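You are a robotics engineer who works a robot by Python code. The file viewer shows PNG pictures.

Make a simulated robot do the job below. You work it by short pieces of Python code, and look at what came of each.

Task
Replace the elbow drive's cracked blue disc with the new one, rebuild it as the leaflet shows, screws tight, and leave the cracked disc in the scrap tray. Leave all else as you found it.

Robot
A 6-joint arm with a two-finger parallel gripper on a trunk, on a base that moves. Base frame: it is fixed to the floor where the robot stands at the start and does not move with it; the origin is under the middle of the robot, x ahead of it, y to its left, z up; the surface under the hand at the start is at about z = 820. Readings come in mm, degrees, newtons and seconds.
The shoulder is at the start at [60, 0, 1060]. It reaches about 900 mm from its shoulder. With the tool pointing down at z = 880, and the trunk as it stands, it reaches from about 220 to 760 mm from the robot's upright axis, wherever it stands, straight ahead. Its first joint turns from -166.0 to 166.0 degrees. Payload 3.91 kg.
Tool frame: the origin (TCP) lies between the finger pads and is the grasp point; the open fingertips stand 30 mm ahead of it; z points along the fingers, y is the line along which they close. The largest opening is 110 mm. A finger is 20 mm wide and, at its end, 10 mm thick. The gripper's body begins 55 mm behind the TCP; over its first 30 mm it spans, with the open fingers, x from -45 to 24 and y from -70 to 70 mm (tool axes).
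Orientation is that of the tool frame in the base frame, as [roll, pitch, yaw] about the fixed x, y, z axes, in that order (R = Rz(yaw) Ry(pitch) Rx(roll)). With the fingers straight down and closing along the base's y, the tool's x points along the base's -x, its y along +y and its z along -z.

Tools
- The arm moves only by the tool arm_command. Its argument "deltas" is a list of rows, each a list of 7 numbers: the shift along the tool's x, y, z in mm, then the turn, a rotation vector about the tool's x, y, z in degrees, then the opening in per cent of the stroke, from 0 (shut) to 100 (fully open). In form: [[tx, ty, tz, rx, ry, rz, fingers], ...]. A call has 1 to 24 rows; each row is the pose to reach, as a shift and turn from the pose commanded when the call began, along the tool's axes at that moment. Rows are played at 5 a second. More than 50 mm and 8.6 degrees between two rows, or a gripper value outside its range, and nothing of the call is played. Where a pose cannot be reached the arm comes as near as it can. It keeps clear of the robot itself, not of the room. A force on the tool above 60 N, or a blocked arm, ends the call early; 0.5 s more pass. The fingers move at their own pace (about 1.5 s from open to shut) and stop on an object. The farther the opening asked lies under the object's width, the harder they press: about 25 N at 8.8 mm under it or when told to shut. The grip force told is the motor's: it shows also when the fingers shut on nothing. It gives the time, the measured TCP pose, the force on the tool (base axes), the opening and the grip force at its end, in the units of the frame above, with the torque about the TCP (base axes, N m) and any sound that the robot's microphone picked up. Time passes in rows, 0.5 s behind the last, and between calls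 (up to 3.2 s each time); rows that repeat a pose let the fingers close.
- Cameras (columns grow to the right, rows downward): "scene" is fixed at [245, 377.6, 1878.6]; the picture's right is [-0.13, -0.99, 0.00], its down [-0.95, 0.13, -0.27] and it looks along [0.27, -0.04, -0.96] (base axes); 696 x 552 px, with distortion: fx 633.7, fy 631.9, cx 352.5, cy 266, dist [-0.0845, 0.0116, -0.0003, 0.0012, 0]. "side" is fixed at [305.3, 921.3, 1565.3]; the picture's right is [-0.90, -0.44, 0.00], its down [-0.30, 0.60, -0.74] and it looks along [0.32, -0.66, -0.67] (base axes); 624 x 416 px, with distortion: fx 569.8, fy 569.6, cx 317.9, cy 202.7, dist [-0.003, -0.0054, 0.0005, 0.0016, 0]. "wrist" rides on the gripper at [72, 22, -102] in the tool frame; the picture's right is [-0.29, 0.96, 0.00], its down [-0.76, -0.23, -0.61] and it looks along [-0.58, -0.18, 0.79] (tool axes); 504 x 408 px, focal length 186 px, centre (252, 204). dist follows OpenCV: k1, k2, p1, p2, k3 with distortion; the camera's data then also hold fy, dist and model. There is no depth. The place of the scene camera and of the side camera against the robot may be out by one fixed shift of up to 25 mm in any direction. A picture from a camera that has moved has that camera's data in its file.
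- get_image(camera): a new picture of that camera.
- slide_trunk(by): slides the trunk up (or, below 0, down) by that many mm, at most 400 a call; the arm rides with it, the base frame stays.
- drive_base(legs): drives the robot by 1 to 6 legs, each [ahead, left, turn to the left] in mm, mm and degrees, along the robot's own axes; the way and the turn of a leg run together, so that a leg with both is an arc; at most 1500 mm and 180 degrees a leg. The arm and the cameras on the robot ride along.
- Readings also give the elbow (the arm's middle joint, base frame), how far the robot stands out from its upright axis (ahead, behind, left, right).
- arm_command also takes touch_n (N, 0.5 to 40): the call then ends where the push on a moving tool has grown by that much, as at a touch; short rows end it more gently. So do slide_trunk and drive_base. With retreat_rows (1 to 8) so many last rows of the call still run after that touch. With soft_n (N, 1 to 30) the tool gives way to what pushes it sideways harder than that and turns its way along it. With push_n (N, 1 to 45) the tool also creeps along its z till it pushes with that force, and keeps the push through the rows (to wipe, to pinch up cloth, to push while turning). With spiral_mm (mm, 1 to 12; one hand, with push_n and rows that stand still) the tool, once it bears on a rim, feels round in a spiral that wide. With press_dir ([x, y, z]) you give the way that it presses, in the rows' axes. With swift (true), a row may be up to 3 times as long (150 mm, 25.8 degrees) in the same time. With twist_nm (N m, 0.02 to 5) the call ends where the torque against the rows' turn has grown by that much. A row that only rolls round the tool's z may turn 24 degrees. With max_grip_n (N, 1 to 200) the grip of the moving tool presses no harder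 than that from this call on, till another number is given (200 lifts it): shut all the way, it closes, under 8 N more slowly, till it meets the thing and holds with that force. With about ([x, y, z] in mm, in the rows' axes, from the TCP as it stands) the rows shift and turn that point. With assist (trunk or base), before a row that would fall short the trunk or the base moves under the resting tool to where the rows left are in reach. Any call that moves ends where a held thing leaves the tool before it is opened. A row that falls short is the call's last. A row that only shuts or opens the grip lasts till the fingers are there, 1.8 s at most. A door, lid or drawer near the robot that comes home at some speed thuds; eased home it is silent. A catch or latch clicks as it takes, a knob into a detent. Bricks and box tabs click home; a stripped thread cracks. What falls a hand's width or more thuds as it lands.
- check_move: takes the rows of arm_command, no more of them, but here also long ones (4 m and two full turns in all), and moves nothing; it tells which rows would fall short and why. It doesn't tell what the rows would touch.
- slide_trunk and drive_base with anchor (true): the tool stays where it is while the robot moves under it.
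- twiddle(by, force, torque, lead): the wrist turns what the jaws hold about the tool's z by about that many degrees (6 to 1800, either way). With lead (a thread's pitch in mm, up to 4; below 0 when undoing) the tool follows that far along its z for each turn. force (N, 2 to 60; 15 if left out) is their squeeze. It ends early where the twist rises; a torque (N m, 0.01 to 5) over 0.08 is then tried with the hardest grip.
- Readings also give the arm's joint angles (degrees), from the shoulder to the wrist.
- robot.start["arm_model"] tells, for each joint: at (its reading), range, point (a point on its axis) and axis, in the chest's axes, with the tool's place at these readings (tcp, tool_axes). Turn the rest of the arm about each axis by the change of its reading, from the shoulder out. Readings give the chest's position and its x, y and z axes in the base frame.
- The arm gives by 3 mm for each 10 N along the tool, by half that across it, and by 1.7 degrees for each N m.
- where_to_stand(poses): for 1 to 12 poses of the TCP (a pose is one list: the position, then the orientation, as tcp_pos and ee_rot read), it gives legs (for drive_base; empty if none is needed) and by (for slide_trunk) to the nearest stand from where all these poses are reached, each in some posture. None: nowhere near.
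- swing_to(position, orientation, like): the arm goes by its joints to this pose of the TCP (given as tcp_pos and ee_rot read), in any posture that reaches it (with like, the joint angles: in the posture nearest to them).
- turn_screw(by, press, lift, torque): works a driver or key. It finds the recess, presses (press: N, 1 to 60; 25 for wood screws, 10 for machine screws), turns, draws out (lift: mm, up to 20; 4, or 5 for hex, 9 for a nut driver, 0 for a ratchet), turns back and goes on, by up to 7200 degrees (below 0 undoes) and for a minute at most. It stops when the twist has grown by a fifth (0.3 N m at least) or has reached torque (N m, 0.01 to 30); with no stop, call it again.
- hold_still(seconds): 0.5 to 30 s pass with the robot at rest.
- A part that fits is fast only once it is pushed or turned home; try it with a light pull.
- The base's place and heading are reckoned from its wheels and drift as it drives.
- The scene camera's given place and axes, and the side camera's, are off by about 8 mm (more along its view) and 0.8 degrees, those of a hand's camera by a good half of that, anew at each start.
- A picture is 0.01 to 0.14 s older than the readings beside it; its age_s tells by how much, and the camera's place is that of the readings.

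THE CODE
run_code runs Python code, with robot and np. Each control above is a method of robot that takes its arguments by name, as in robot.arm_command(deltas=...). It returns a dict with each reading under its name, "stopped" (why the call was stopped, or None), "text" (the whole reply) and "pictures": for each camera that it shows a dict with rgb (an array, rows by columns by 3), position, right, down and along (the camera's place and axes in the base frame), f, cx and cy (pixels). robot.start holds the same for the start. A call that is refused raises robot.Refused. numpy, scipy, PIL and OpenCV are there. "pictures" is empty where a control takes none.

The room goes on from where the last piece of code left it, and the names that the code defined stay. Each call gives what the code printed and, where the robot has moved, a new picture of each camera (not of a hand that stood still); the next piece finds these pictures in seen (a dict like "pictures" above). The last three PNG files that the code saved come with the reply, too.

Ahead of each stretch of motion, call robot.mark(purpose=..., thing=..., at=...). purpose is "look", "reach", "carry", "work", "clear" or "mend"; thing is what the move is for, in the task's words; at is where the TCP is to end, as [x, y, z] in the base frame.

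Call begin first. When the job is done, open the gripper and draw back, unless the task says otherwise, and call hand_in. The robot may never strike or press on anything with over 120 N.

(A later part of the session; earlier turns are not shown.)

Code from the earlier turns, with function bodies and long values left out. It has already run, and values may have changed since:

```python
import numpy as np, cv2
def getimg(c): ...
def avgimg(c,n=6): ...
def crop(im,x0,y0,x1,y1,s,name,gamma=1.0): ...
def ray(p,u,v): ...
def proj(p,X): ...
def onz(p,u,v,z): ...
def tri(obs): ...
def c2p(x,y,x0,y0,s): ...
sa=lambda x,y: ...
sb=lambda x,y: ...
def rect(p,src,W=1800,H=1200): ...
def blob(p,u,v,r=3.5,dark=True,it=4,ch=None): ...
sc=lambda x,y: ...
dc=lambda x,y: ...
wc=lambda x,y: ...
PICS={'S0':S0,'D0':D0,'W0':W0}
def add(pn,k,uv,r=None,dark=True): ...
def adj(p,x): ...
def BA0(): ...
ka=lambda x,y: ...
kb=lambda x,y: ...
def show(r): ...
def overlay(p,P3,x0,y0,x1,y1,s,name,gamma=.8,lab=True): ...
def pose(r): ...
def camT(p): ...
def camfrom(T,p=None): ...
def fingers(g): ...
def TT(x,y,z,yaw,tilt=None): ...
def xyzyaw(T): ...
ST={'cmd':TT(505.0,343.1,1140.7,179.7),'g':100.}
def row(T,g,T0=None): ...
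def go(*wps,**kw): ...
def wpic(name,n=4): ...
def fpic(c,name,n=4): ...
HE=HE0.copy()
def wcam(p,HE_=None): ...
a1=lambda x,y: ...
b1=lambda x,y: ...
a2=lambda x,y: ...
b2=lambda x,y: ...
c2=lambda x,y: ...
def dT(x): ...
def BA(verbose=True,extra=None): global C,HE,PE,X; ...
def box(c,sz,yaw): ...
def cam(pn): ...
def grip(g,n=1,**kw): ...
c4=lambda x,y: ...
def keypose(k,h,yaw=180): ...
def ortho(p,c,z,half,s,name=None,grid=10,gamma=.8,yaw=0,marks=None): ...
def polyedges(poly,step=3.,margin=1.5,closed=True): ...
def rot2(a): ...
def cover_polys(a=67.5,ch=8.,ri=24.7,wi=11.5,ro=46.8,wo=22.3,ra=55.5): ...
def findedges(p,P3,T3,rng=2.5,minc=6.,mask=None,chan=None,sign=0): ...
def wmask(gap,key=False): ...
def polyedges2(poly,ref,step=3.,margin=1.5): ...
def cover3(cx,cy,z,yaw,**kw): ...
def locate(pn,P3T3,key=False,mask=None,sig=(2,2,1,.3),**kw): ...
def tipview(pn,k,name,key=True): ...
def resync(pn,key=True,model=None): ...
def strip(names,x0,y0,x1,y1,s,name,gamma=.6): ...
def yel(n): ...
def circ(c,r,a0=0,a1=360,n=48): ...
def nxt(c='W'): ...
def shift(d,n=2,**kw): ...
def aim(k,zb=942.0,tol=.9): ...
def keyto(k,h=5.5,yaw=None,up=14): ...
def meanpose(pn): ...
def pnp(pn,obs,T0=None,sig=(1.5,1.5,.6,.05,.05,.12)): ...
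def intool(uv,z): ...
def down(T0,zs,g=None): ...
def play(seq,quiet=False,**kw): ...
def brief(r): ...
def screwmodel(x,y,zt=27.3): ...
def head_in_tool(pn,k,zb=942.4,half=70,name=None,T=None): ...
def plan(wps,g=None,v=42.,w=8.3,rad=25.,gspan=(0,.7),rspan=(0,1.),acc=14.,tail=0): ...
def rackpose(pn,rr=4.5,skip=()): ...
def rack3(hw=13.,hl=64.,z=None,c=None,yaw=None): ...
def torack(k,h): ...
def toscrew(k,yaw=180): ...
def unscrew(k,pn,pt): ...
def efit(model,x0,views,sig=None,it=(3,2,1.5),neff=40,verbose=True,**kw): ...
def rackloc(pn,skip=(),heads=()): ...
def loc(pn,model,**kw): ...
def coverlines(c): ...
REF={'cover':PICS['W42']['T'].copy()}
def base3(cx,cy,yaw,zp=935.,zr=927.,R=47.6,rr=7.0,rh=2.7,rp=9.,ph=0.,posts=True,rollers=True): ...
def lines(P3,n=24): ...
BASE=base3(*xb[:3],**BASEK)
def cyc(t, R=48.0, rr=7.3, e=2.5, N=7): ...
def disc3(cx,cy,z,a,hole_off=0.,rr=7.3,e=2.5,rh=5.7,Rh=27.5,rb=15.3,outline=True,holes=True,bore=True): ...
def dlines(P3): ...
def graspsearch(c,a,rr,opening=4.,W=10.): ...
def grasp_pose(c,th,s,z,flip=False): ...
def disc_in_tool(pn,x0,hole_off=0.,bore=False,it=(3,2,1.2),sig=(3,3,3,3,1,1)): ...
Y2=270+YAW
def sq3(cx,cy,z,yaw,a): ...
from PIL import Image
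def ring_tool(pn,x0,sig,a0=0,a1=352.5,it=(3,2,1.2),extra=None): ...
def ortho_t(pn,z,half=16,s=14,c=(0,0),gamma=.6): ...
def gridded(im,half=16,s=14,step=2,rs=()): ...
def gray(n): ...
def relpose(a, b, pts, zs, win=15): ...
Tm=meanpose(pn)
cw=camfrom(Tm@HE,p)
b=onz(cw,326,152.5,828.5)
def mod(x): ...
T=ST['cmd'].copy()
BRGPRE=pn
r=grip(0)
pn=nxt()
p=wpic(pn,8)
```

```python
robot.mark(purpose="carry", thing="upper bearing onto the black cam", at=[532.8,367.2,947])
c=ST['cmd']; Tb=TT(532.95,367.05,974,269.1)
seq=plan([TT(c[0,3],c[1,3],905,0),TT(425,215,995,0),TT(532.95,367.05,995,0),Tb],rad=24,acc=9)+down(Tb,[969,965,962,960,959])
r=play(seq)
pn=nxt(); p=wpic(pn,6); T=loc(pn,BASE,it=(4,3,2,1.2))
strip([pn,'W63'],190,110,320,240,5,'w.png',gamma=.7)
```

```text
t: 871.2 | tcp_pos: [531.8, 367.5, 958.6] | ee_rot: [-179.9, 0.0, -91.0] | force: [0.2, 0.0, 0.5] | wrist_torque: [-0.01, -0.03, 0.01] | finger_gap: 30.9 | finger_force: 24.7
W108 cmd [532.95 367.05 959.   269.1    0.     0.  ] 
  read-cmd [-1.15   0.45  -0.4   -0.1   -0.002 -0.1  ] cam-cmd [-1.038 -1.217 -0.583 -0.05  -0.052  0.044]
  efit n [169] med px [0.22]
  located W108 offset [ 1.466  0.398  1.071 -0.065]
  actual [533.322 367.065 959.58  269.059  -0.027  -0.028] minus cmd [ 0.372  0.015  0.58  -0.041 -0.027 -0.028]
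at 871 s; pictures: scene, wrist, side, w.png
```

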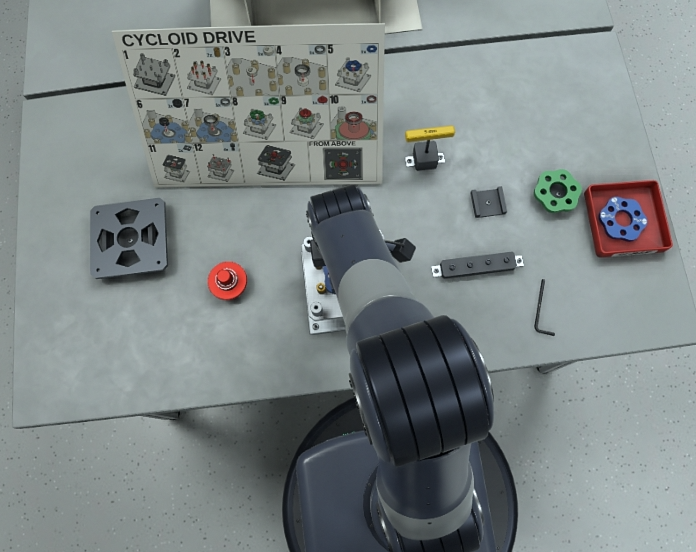

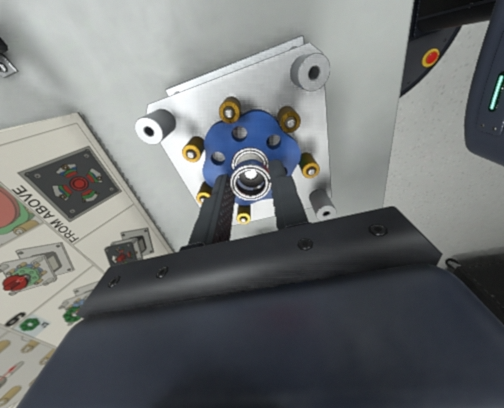

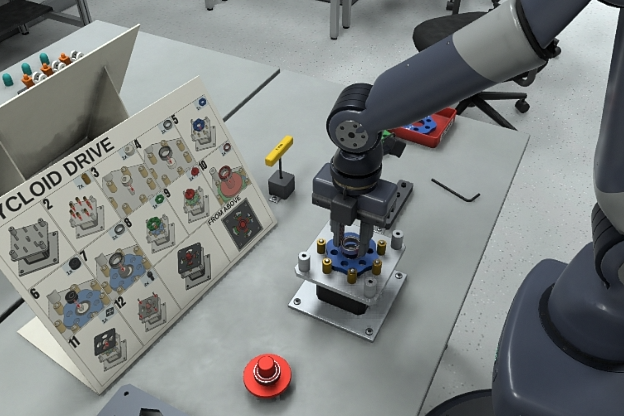

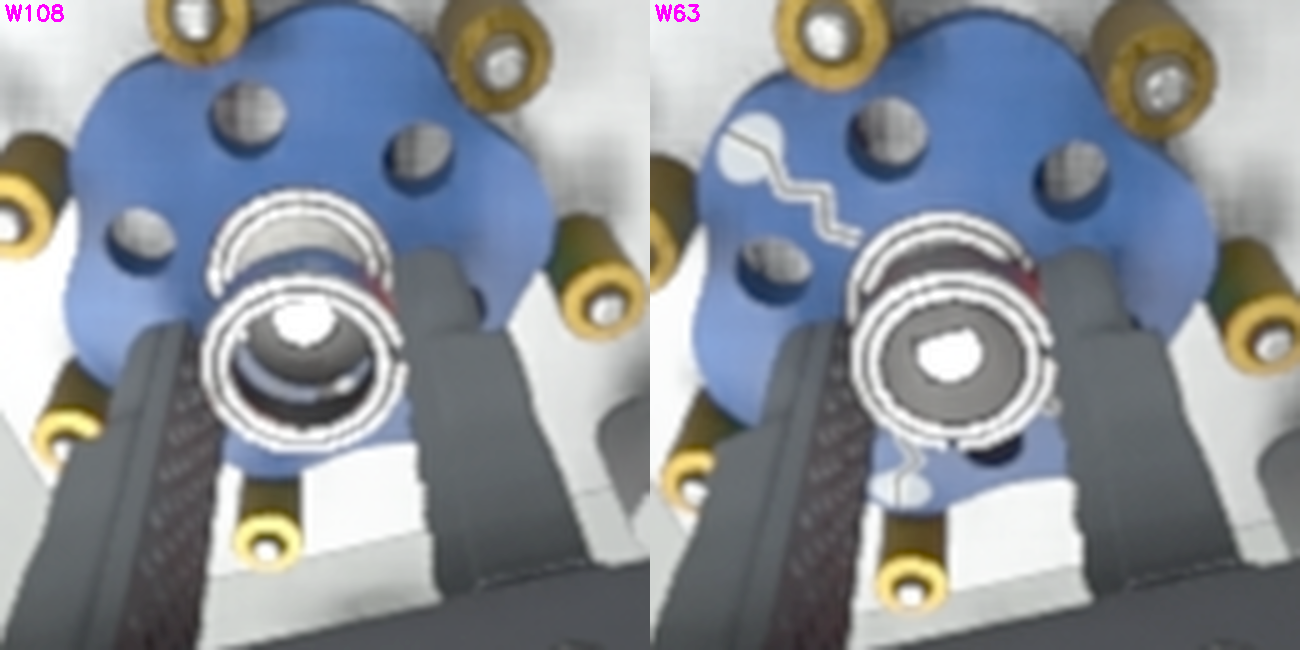

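```python
T=ST['cmd'].copy(); T[0,3]-=0.35; T[1,3]+=0.05
r=play(down(T,[958.4,957.7,957,956.2,955.2,954,952.5,951,949.5,948,947,946,945,944]),touch_n=3.5)
pn=nxt(); p=wpic(pn,6); T=loc(pn,BASE,it=(4,3,2,1.2)); print(r['force'])
strip([pn,'W63'],190,110,320,240,5,'w.png',gamma=.7)
```

```text
t: 874.5 | tcp_pos: [533.5, 367.7, 946.9] | ee_rot: [180.0, 0.0, -91.0] | force: [-1.7, 1.4, 2.2] | wrist_torque: [0.05, 0.04, -0.02] | finger_gap: 30.9 | finger_force: 25.2 | stopped in row 14: the force on the tool changed by as much as was asked; the commanded pose now lies on the row's line, as far along as the tool got
W109 cmd [532.6 367.1 946.9 269.1   0.    0. ] 
  read-cmd [ 0.9  0.6  0.  -0.1  0.  -0. ] cam-cmd [ 1.324 -0.892  0.388 -0.203  0.081  0.032]
  efit n [146] med px [0.22]
  located W109 offset [-0.919 -0.011 -0.042  0.039]
  actual [532.793 366.943 947.052 269.088   0.041   0.016] minus cmd [ 0.193 -0.157  0.152 -0.012  0.041  0.016]
[-1.7, 1.4, 2.2]
at 875 s; pictures: scene, wrist, side, w.png
```

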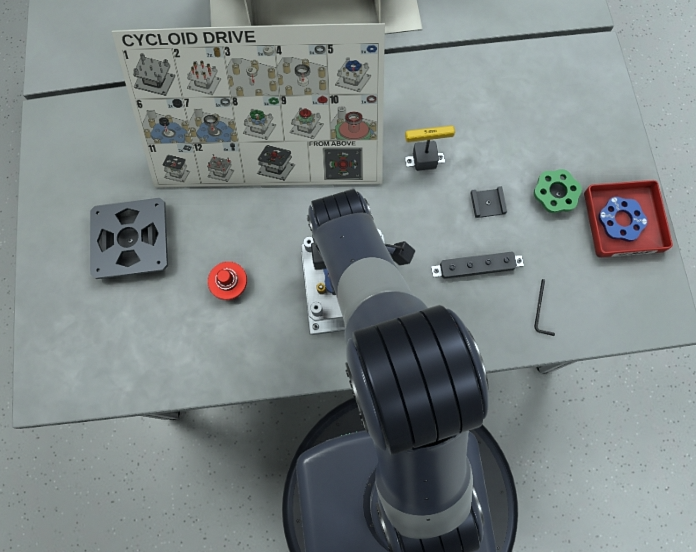

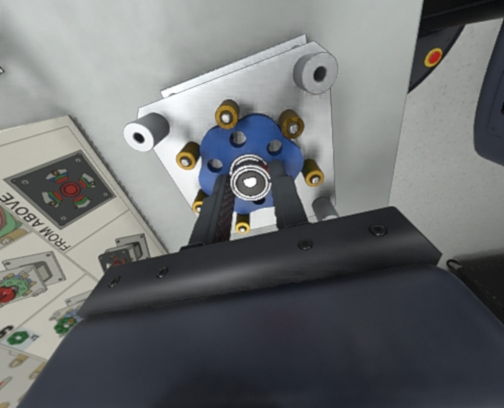

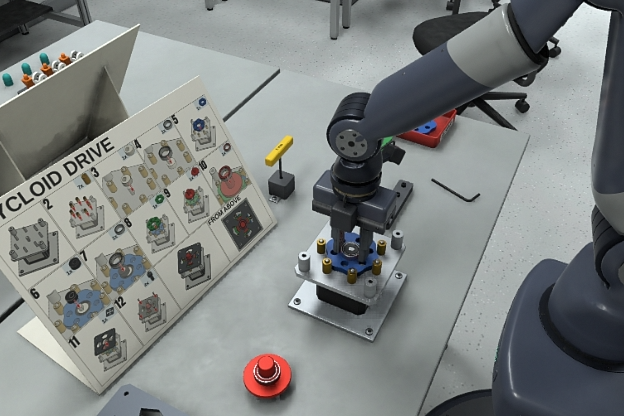

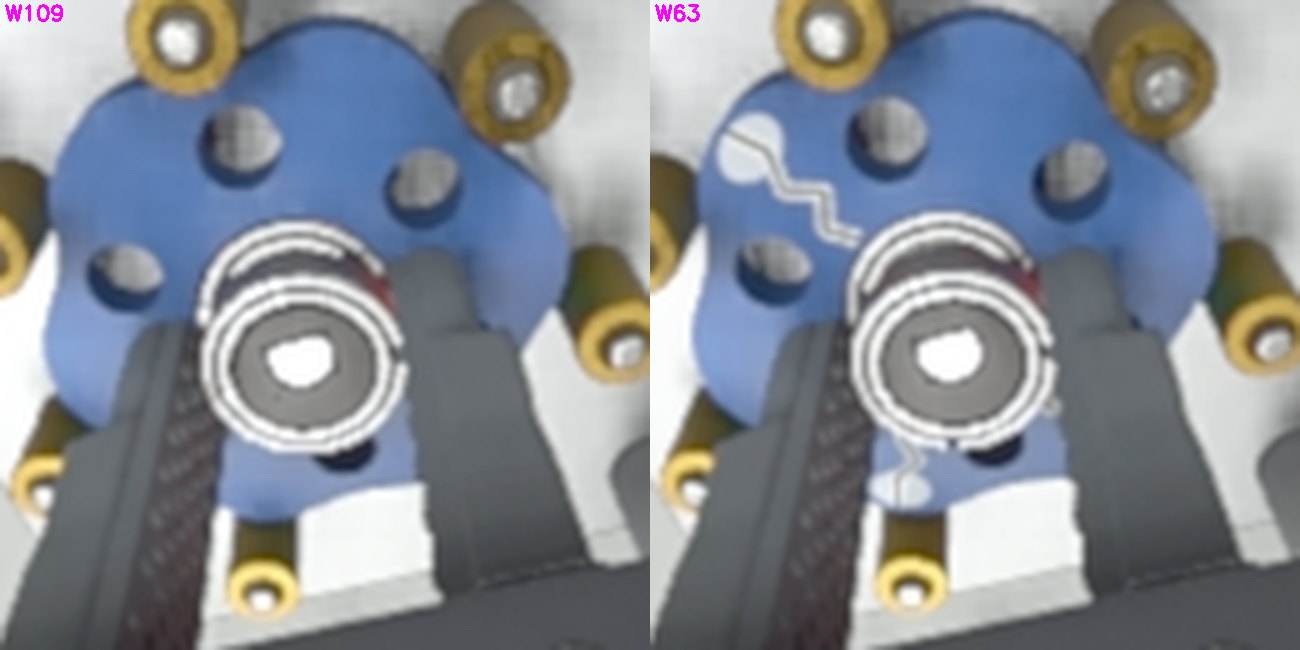

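```python
robot.mark(purpose="clear", thing="upper bearing", at=[532.6,367.1,990])
r=grip(37,quiet=True); print(r['finger_gap'])
c=ST['cmd']
robot.mark(purpose="reach", thing="green disc", at=[655.5,-25.5,865])
Tg=TT(655.5,-25.5,896,242.3)
seq=plan([TT(c[0,3],c[1,3],995,0),TT(600,120,995,0),TT(655.5,-25.5,950,0),Tg],rad=24,acc=9,g=84.5,gspan=(.12,.7),rspan=(.08,.9))
seq+=down(Tg,[890,886,884],g=84.5)
r=play(seq)
pn=nxt(); p=wpic(pn,6)
x,mdl=disc_in_tool(pn,[7.6,.3,884-843.5,26.3,0,0],hole_off=0,bore=True,it=(5,3,2,1.2),sig=(3,3,3,3,.3,.3))
hc=camfrom(HE,p); P3,_=mdl(x)
overlay(hc,{'d':P3[:120],'b':P3[-48:],**{'h%d'%i:P3[120+24*i:144+24*i] for i in range(6)}},150,70,370,250,5,'w.png')
```

```text
41.1
t: 880.2 | tcp_pos: [656.0, -25.4, 883.4] | ee_rot: [179.7, 0.1, -117.5] | force: [1.1, -0.2, 0.0] | wrist_torque: [0.0, -0.02, -0.03] | finger_gap: 92.7 | finger_force: 0.1
W110 cmd [655.5 -25.5 884.  242.3   0.    0. ] 
  read-cmd [ 0.5    0.1   -0.6    0.2    0.227  0.22 ] cam-cmd [ 0.461 -0.124  0.291  0.06   0.224  0.13 ]
  efit n [310] med px [0.13]
  disc in tool [ 7.398  0.599 40.232 26.28   0.097  0.079]
at 880 s; pictures: scene, wrist, side, w.png
```

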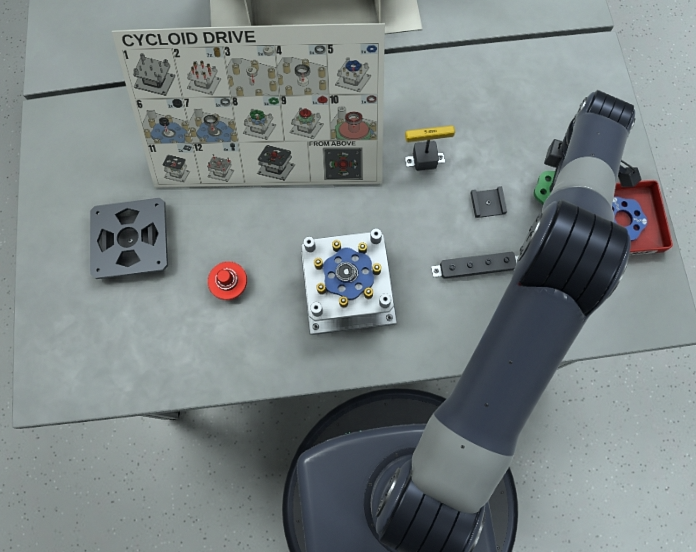

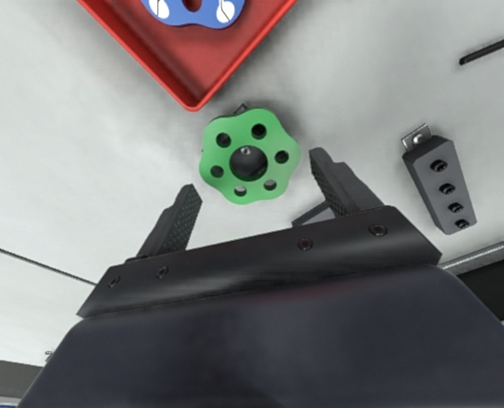

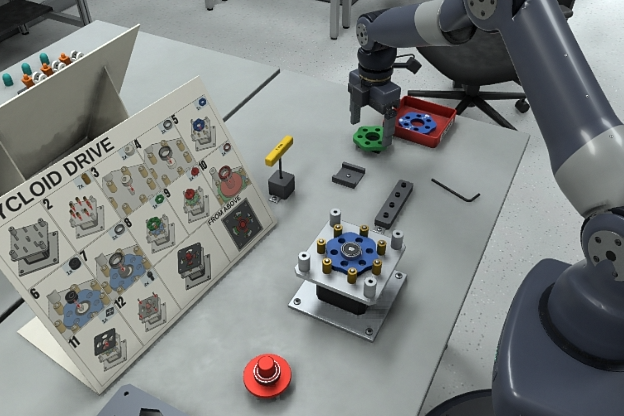

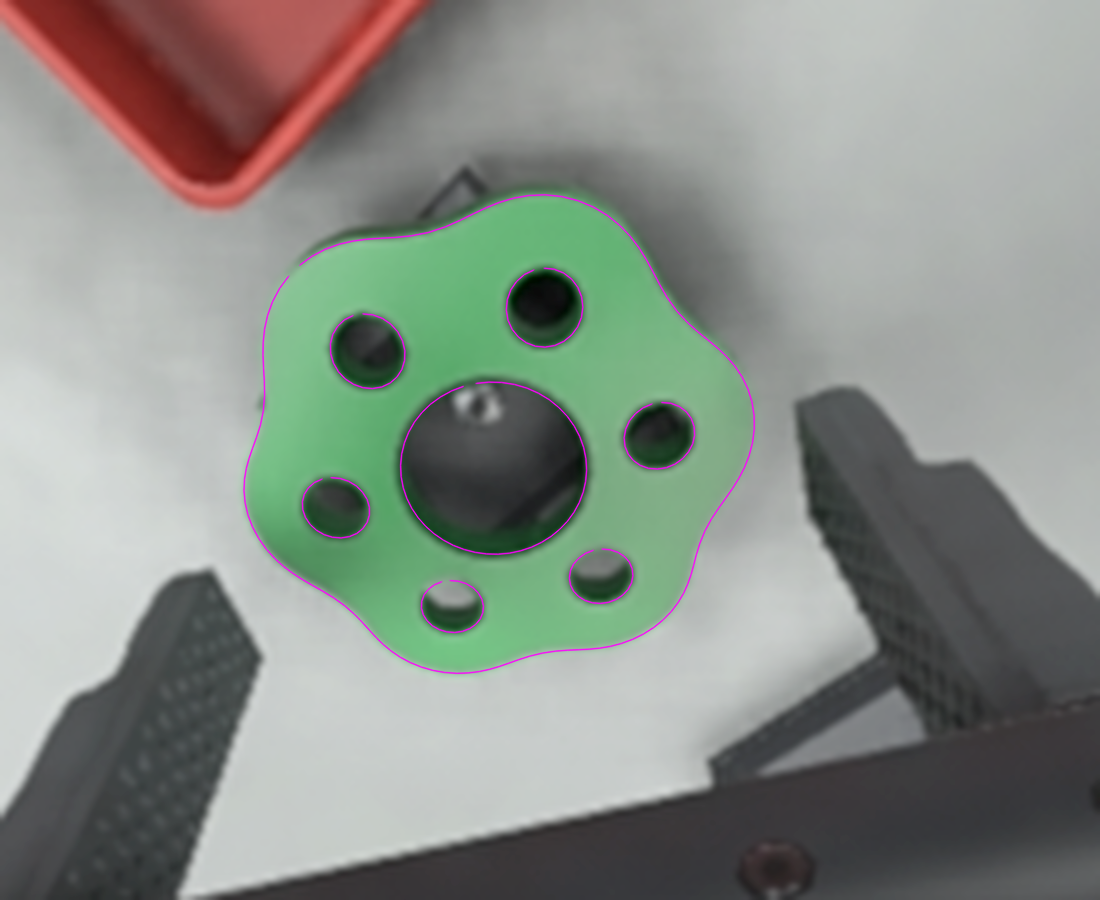

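```python
T=ST['cmd'].copy()
r=play(down(T,[878,871,867,865.3]),quiet=True)
r=grip(0)
pn=nxt(); p=wpic(pn,6)
x,mdl=disc_in_tool(pn,[7.6,.3,21.6,26.3,0,0],hole_off=0,bore=False,it=(3,2,1.2)); GT=x
print(REF['greent'])
```

```text
t: 882.3 | tcp_pos: [655.7, -24.5, 864.6] | ee_rot: [179.6, 0.2, -117.5] | force: [0.5, 0.0, 0.5] | mean force: [-0.01, 0.07, 0.04] | wrist_torque: [-0.04, -0.01, -0.03] | finger_gap: 84.4 | finger_force: 24.3
W111 cmd [655.5 -25.5 865.3 242.3   0.    0. ] 
  read-cmd [ 0.2    1.    -0.7    0.2    0.362  0.262] cam-cmd [ 0.045 -0.086 -0.599  0.055  0.304  0.31 ]
  efit n [240] med px [0.1]
  disc in tool [ 7.384  0.261 21.41  26.151  0.382  0.246]
[ 7.607  0.326 21.638 26.329  0.631  0.343]
at 882 s; pictures: scene, wrist, side
```

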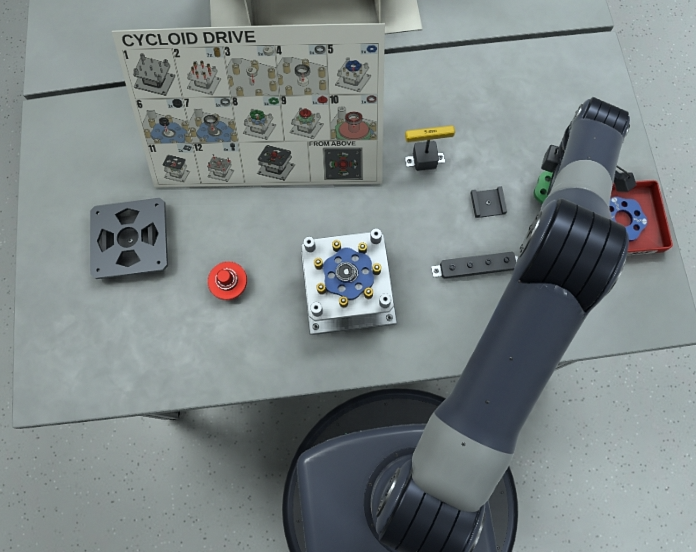

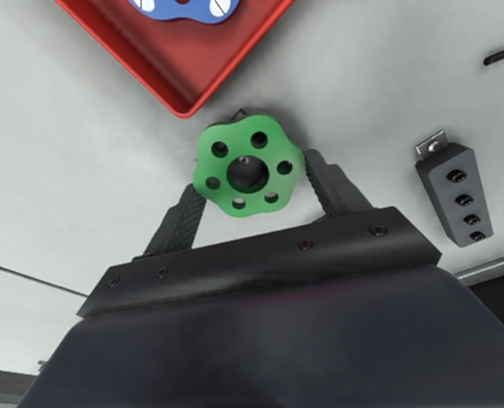

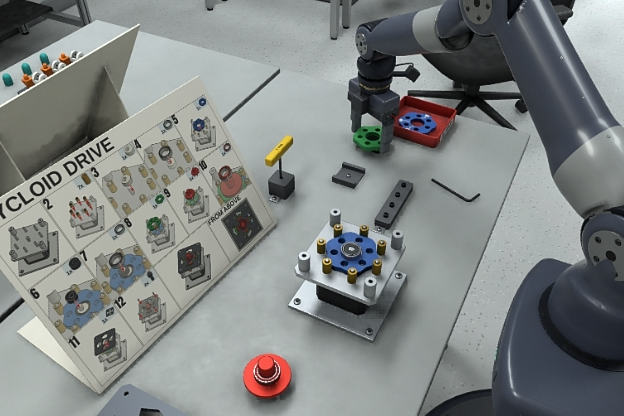

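```python
robot.mark(purpose="carry", thing="green disc onto the upper bearing", at=[535.2,373.9,948])
c=ST['cmd']; Tb=TT(535.2,373.8,980,242.7)
seq=plan([TT(c[0,3],c[1,3],915,0),TT(625,60,1000,0),TT(535.2,373.8,1000,0),Tb],rad=24,acc=9)+down(Tb,[975,971,968,966,965])
r=play(seq)
pn=nxt(); p=wpic(pn,6); T=loc(pn,BASE,it=(4,3,2,1.2))
x,mdl=disc_in_tool(pn,GT,hole_off=0,bore=False,it=(2,1.2))
print('disc centre',T[:3,:3]@x[:3]+T[:3,3], 'ref',REF['green'][:3,:3]@REF['greent'][:3]+REF['green'][:3,3])
overlay(cam(pn),{str(i):BASE[0][i] for i in range(len(BASE[0]))},120,40,380,270,4,'w.png',lab=False)
```

```text
t: 887.8 | tcp_pos: [536.1, 374.4, 964.9] | ee_rot: [179.9, -0.1, -117.1] | force: [1.1, -0.6, -0.6] | wrist_torque: [0.0, -0.01, 0.0] | finger_gap: 84.3 | finger_force: 24.5
W112 cmd [535.2 373.8 965.  242.7   0.    0. ] 
  read-cmd [ 0.9    0.6   -0.1    0.2   -0.043  0.135] cam-cmd [-0.041 -0.004 -0.552  0.005  0.113  0.173]
  efit n [157] med px [0.23]
  located W112 offset [-0.941  0.14   0.884 -0.137]
  actual [534.689 374.238 965.558 242.765   0.035   0.154] minus cmd [-0.511  0.438  0.558  0.065  0.035  0.154]
  efit n [235] med px [0.14]
  disc in tool [ 7.428  0.178 21.386 26.244  0.397  0.223]
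disc centre [531.074 367.727 944.178] ref [531.505 367.524 926.722]
at 888 s; pictures: scene, wrist, side, w.png
```

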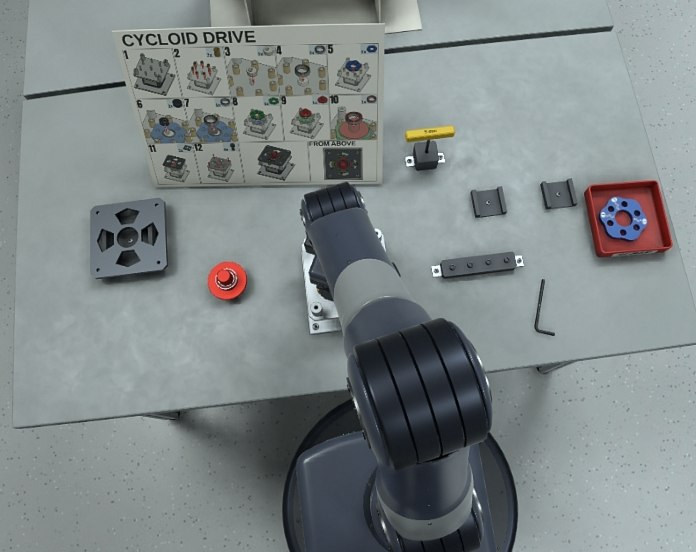

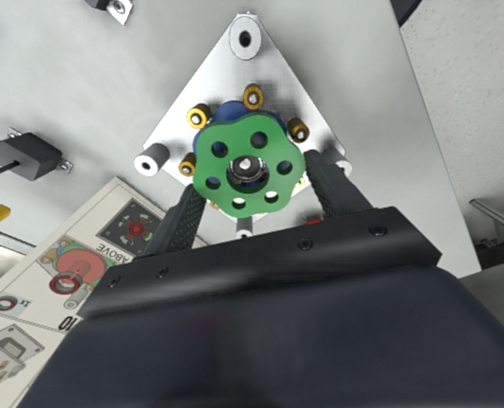

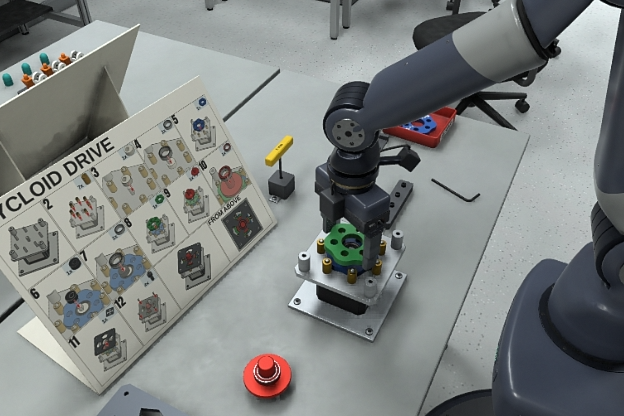

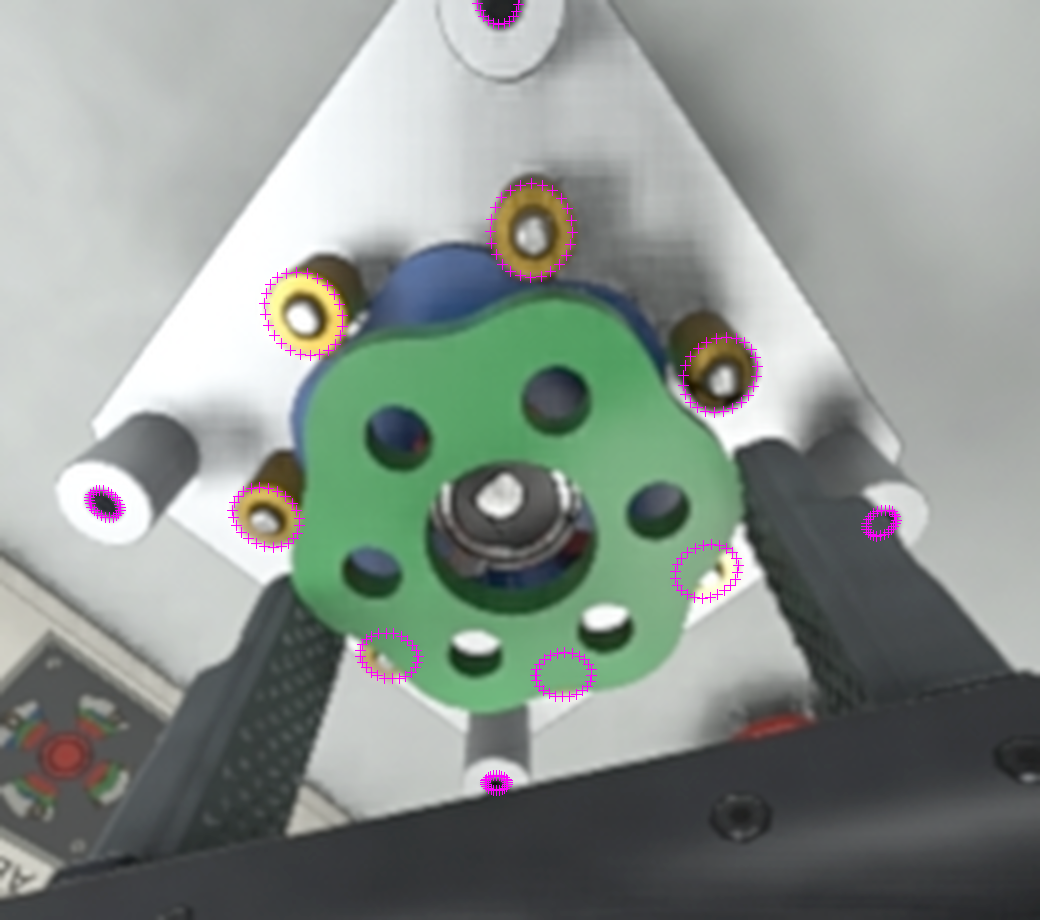

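```python
T=ST['cmd'].copy(); T[0,3]+=0.45; T[1,3]-=0.15
r=play(down(T,[964,962.8,961.6,960.4,959.2,958.2,957.2,956.2,955,953.5,952,950.5,949,948,947,946,945]),touch_n=4)
pn=nxt(); p=wpic(pn,6); T=loc(pn,BASE,it=(4,3,2,1.2)); print(r['force'])
x,mdl=disc_in_tool(pn,GT,hole_off=0,bore=False,it=(2,1.2))
print('disc centre',T[:3,:3]@x[:3]+T[:3,3], 'ref',REF['green'][:3,:3]@REF['greent'][:3]+REF['green'][:3,3])
strip([pn,'W56'],140,70,370,260,3,'w.png',gamma=.8)
```

```text
t: 891.9 | tcp_pos: [535.7, 375.0, 947.5] | ee_rot: [179.9, -0.1, -117.1] | force: [-0.2, -0.3, 1.0] | wrist_torque: [0.02, 0.04, 0.01] | finger_gap: 84.3 | finger_force: 24.4 | stopped in row 17: the force on the tool changed by as much as was asked; the commanded pose now lies on the row's line, as far along as the tool got
W113 cmd [535.65 373.65 947.5  242.7    0.     0.  ] 
  read-cmd [ 0.05   1.35   0.     0.2   -0.043  0.135] cam-cmd [-0.063 -0.838 -1.937  0.033 -0.005  0.255]
  efit n [170] med px [0.23]
  located W113 offset [ 0.901 -0.685  1.036 -0.106]
  actual [536.545 373.221 947.568 242.811  -0.024   0.195] minus cmd [ 0.895 -0.429  0.068  0.111 -0.024  0.195]
[-0.2, -0.3, 1.0]
  efit n [238] med px [0.12]
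  disc in tool [ 7.51   0.255 21.069 26.018  0.596  0.316]
disc centre [532.815 366.649 926.514] ref [531.505 367.524 926.722]
at 892 s; pictures: scene, wrist, side, w.png
```

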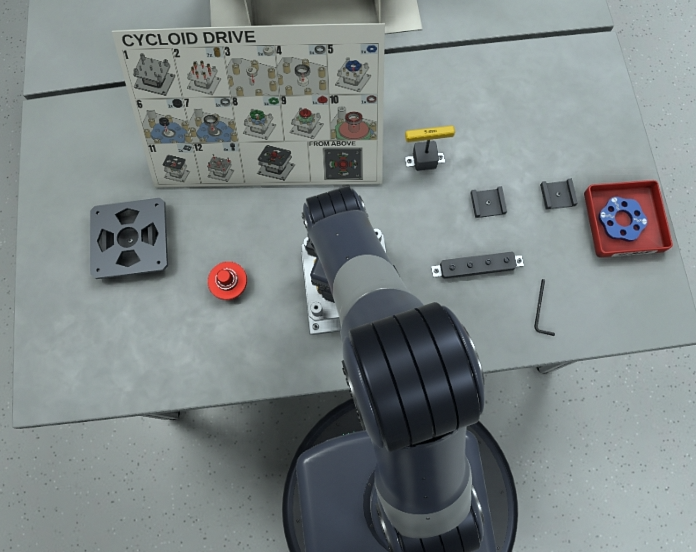

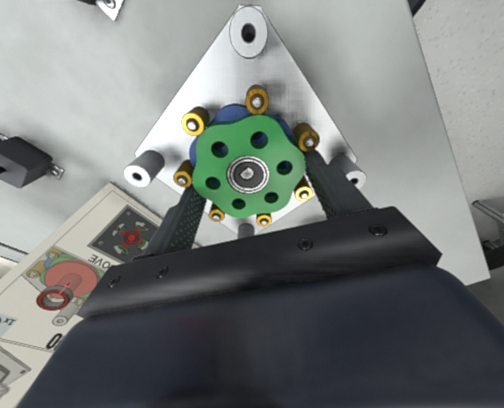

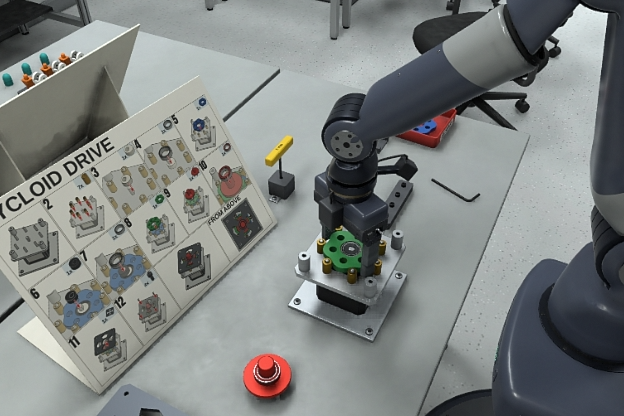

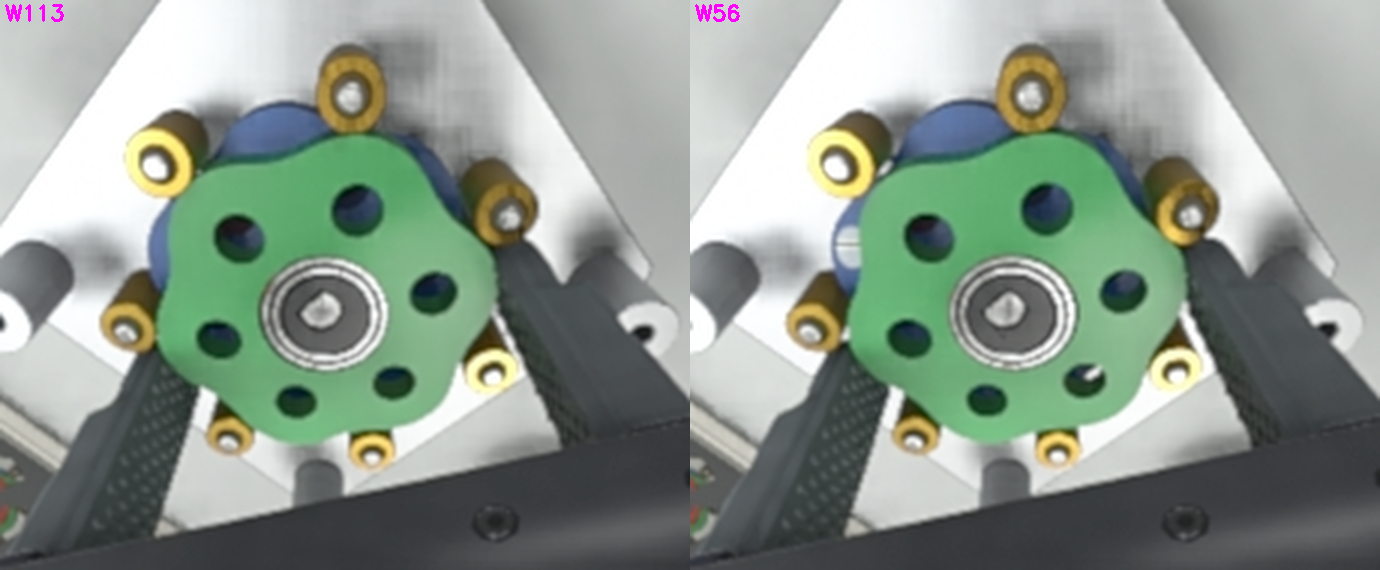

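```python
robot.mark(purpose="clear", thing="green disc", at=[535.6,373.6,995])
r=grip(84.5,quiet=True); print(r['finger_gap'])
c=ST['cmd']
robot.mark(purpose="reach", thing="red hub", at=[570,570,886])
Th=TT(570,570,924,178.99)
seq=plan([TT(c[0,3],c[1,3],1003,0),TT(560,510,1003,0),TT(570,570,965,0),Th],rad=22,acc=9,g=36,gspan=(.18,.8),rspan=(.14,.95))
seq+=down(Th,[917,912,910],g=36)
r=play(seq)
pn=nxt(); p=wpic(pn,6); print([k for k in PICS if k in('W48','W49','W50','W51','W52','W53')])
strip([pn,'W52','W49'],180,90,330,260,3,'w.png',gamma=.8)
```

```text
93.5
t: 896.9 | tcp_pos: [569.1, 570.8, 909.3] | ee_rot: [179.9, -0.2, 179.4] | force: [-0.2, -0.2, 0.0] | wrist_torque: [-0.01, 0.0, -0.01] | finger_gap: 39.6 | finger_force: 0.0
W114 cmd [570.   570.   910.   178.99   0.    -0.  ] 
  read-cmd [-0.9    0.8   -0.7    0.41   0.102  0.199] cam-cmd [-1.456  1.006 -0.616  0.231  0.102  0.14 ]
['W49', 'W50', 'W52']
at 897 s; pictures: scene, wrist, side, w.png
```

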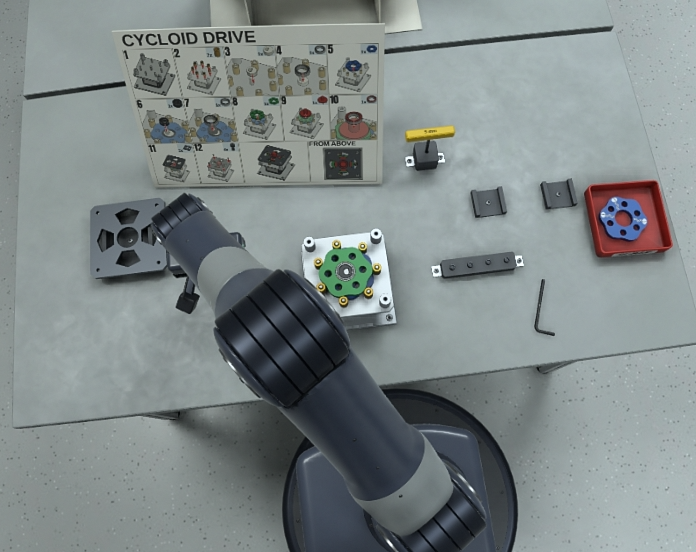

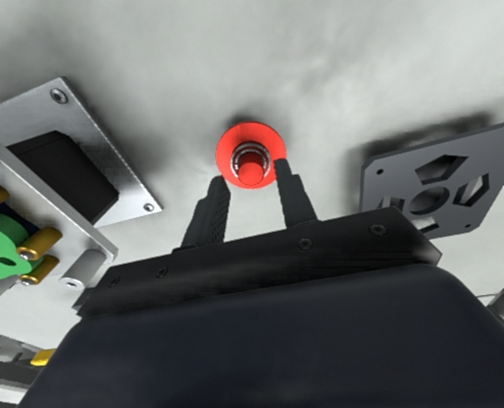

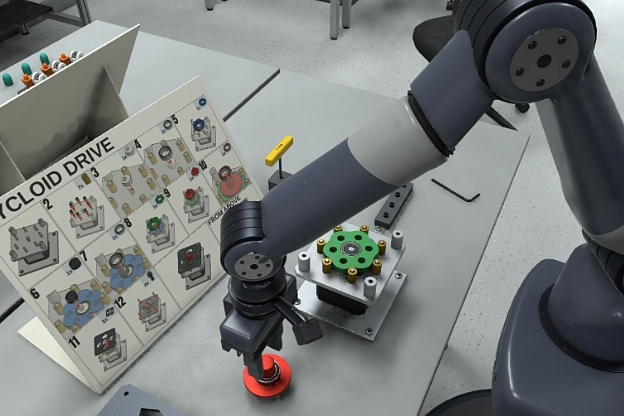

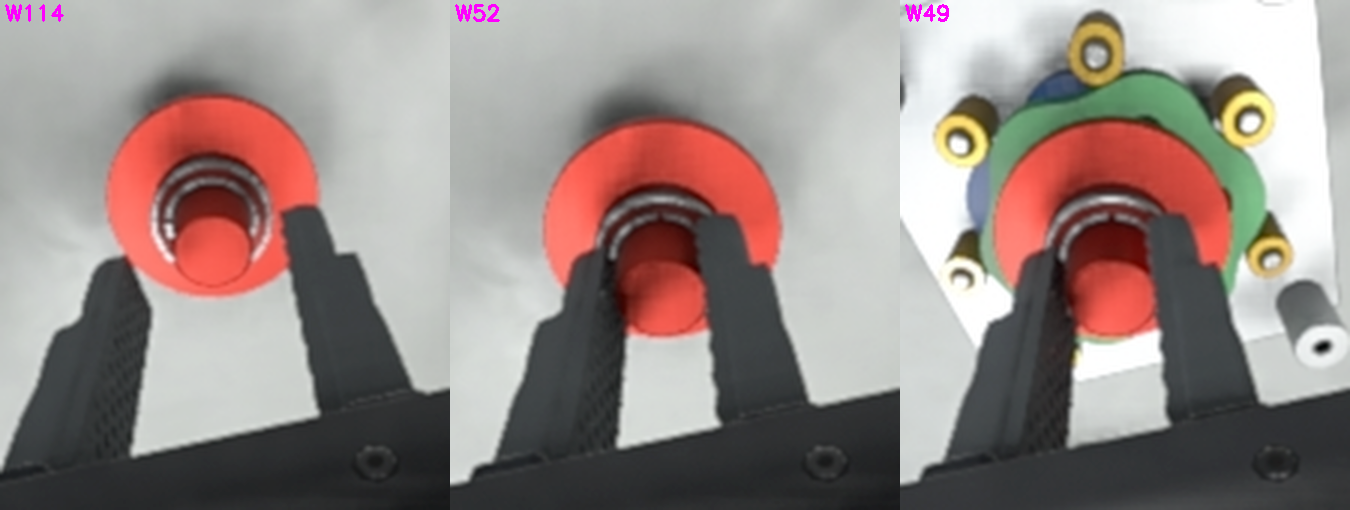

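```python
def hub_tool(pn,x0,sig=(3,3,3,.001),it=(3,2,1.2),show=None):
    p=PICS[pn]; hc=camfrom(HE,p)
    def model(x):
        return circ([x[0],x[1],x[2]],x[3],0,356,90)
    x=efit(model,x0,[(hc,wmask(p['gap']))],sig=sig,it=it); print(pn,'flange',x)
    if show: overlay(hc,{'c':circ(x[:3],x[3],0,360,65)[0],'t':circ([x[0],x[1],x[2]-29],11.7,0,360,65)[0]},200,110,300,215,4,'t.png',gamma=.8); return x,np.array(Image.open('t.png'))
    return x
ims=[]
for n,z in(('W49',42),('W52',42),('W114',42+23.4)):
    x,im=hub_tool(n,[0,0,z,33.5],sig=(3,3,.01,3),it=(5,3,2,1.2),show=1); ims.append(im)
Image.fromarray(np.hstack(ims)).save('w.png')
```

```text
efit n [52] med px [0.13]
W49 flange [-0.025  0.098 42.    33.571]
  efit n [53] med px [0.2]
W52 flange [-0.16  0.13 42.   33.6 ]
  efit n [65] med px [0.16]
W114 flange [ 0.515  0.121 65.4   33.223]
at 897 s; pictures: t.png, w.png
```

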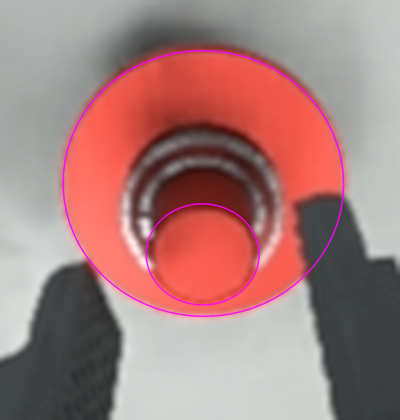

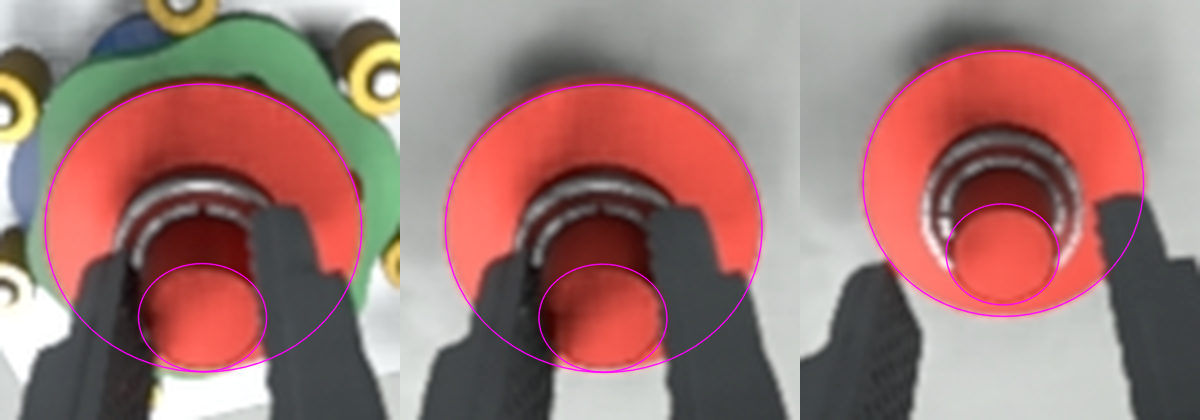

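```python
T=ST['cmd'].copy(); T[1,3]-=0.2
r=play(down(T,[903,894,888.5,886.2]),quiet=True); print(r['force'],r['tcp_pos'],r['ee_rot'])
pn=nxt(); p=wpic(pn,6); HUBPRE=pn
x=hub_tool(pn,[0,0,42,33.6],sig=(3,3,.01,3))
print(xyzyaw(meanpose('W52')),xyzyaw(meanpose(pn)))
Image.fromarray(np.hstack([cv2.resize(PICS[n]['rgb'][:330],None,fx=1.4,fy=1.4,interpolation=cv2.INTER_CUBIC) for n in (pn,'W52')])).save('w2.png')
```

```text
[0.2, 0.0, 0.7] [570.0, 572.3, 883.8] [-180.0, -0.3, 179.4]
W115 cmd [570.   569.8  886.2  178.99   0.    -0.  ] 
  read-cmd [ 0.     2.5   -2.4    0.41   0.003  0.3  ] cam-cmd [-0.87  -0.413 -0.917  0.174  0.02   0.248]
  efit n [54] med px [0.12]
W115 flange [ 0.613 -0.479 42.    33.352]
[568.888 571.008 885.839 179.204   0.089   0.176] [569.565 570.844 884.542 179.382   0.011   0.274]
at 898 s; pictures: scene, wrist, side, w2.png
```

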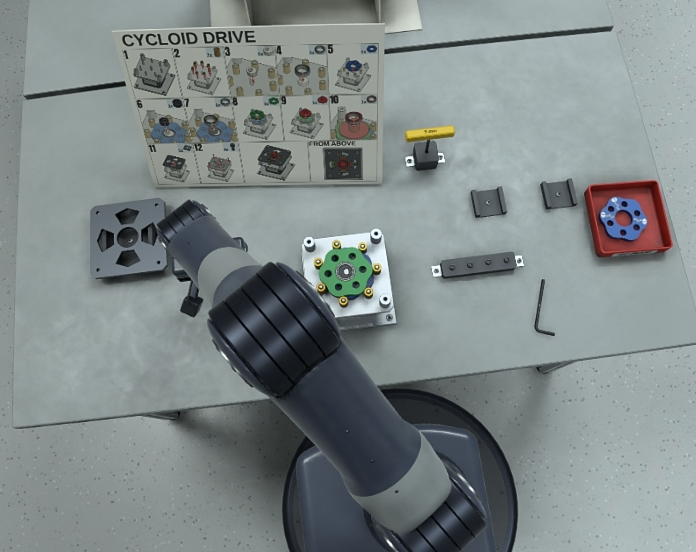

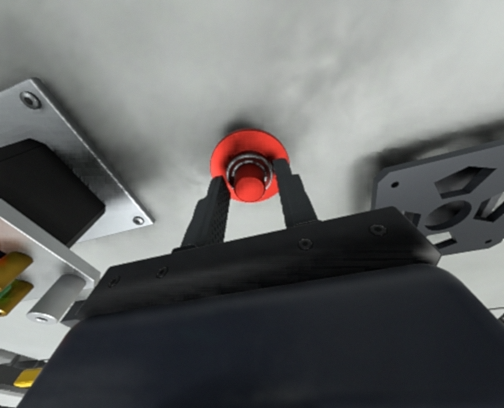

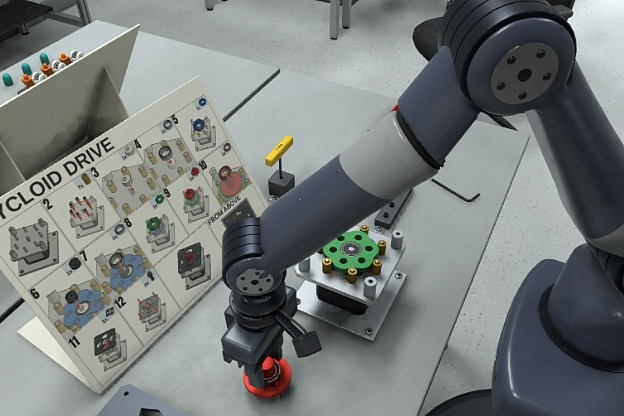

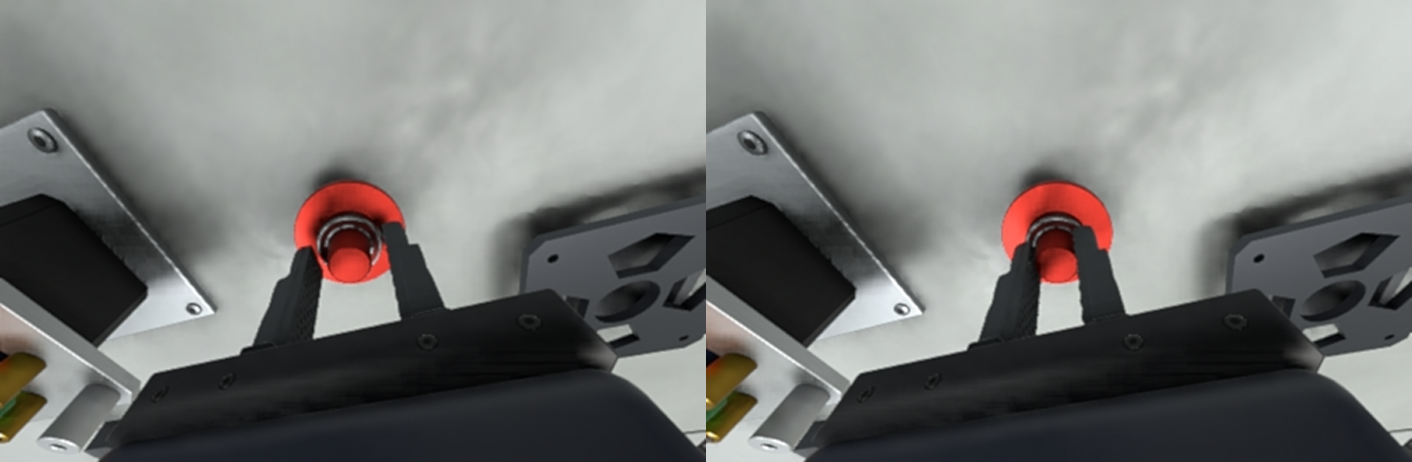

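```python
r=grip(0)
pn=nxt(); p=wpic(pn,8); HUBG=pn
pts=[(33,101),(139,221),(395,184),(39,318),(447,181),(105,212),(35,82),(455,215),(20,140)]
zs=[885.8-z for z in(826,826,850,936,850,826,826,850,826)]
rel=relpose('W52',pn,pts,zs)
x=hub_tool(pn,[0,0,42-rel[2],33.6],sig=(3,3,.01,3)); HT=x
strip([pn,'W52'],190,110,320,240,5,'w.png',gamma=.8)
```

```text
t: 898.7 | tcp_pos: [570.5, 572.3, 884.1] | ee_rot: [-179.9, -0.3, 178.8] | force: [0.7, 0.6, 0.3] | mean force: [0.0, 0.05, 0.07] | wrist_torque: [-0.03, -0.02, 0.01] | finger_gap: 22.9 | finger_force: 25.0
W116 cmd [570.   569.8  886.2  178.99   0.    -0.  ] 
  read-cmd [ 0.5    2.5   -2.1   -0.19  -0.094  0.302] cam-cmd [-0.428  0.277 -1.764 -0.338 -0.02   0.219]
rel [-1.233  0.38   1.216  0.102  0.02   0.25 ] res [ 0.11  0.09  0.07  0.07 -0.19  0.4  -0.03  0.17  0.76 -0.06 -0.04 -0.1  -0.2  -0.23 -0.23 -0.18  0.62 -0.06]
  efit n [55] med px [0.19]
W116 flange [ 1.373  0.429 40.784 33.283]
at 899 s; pictures: scene, wrist, side, w.png
```

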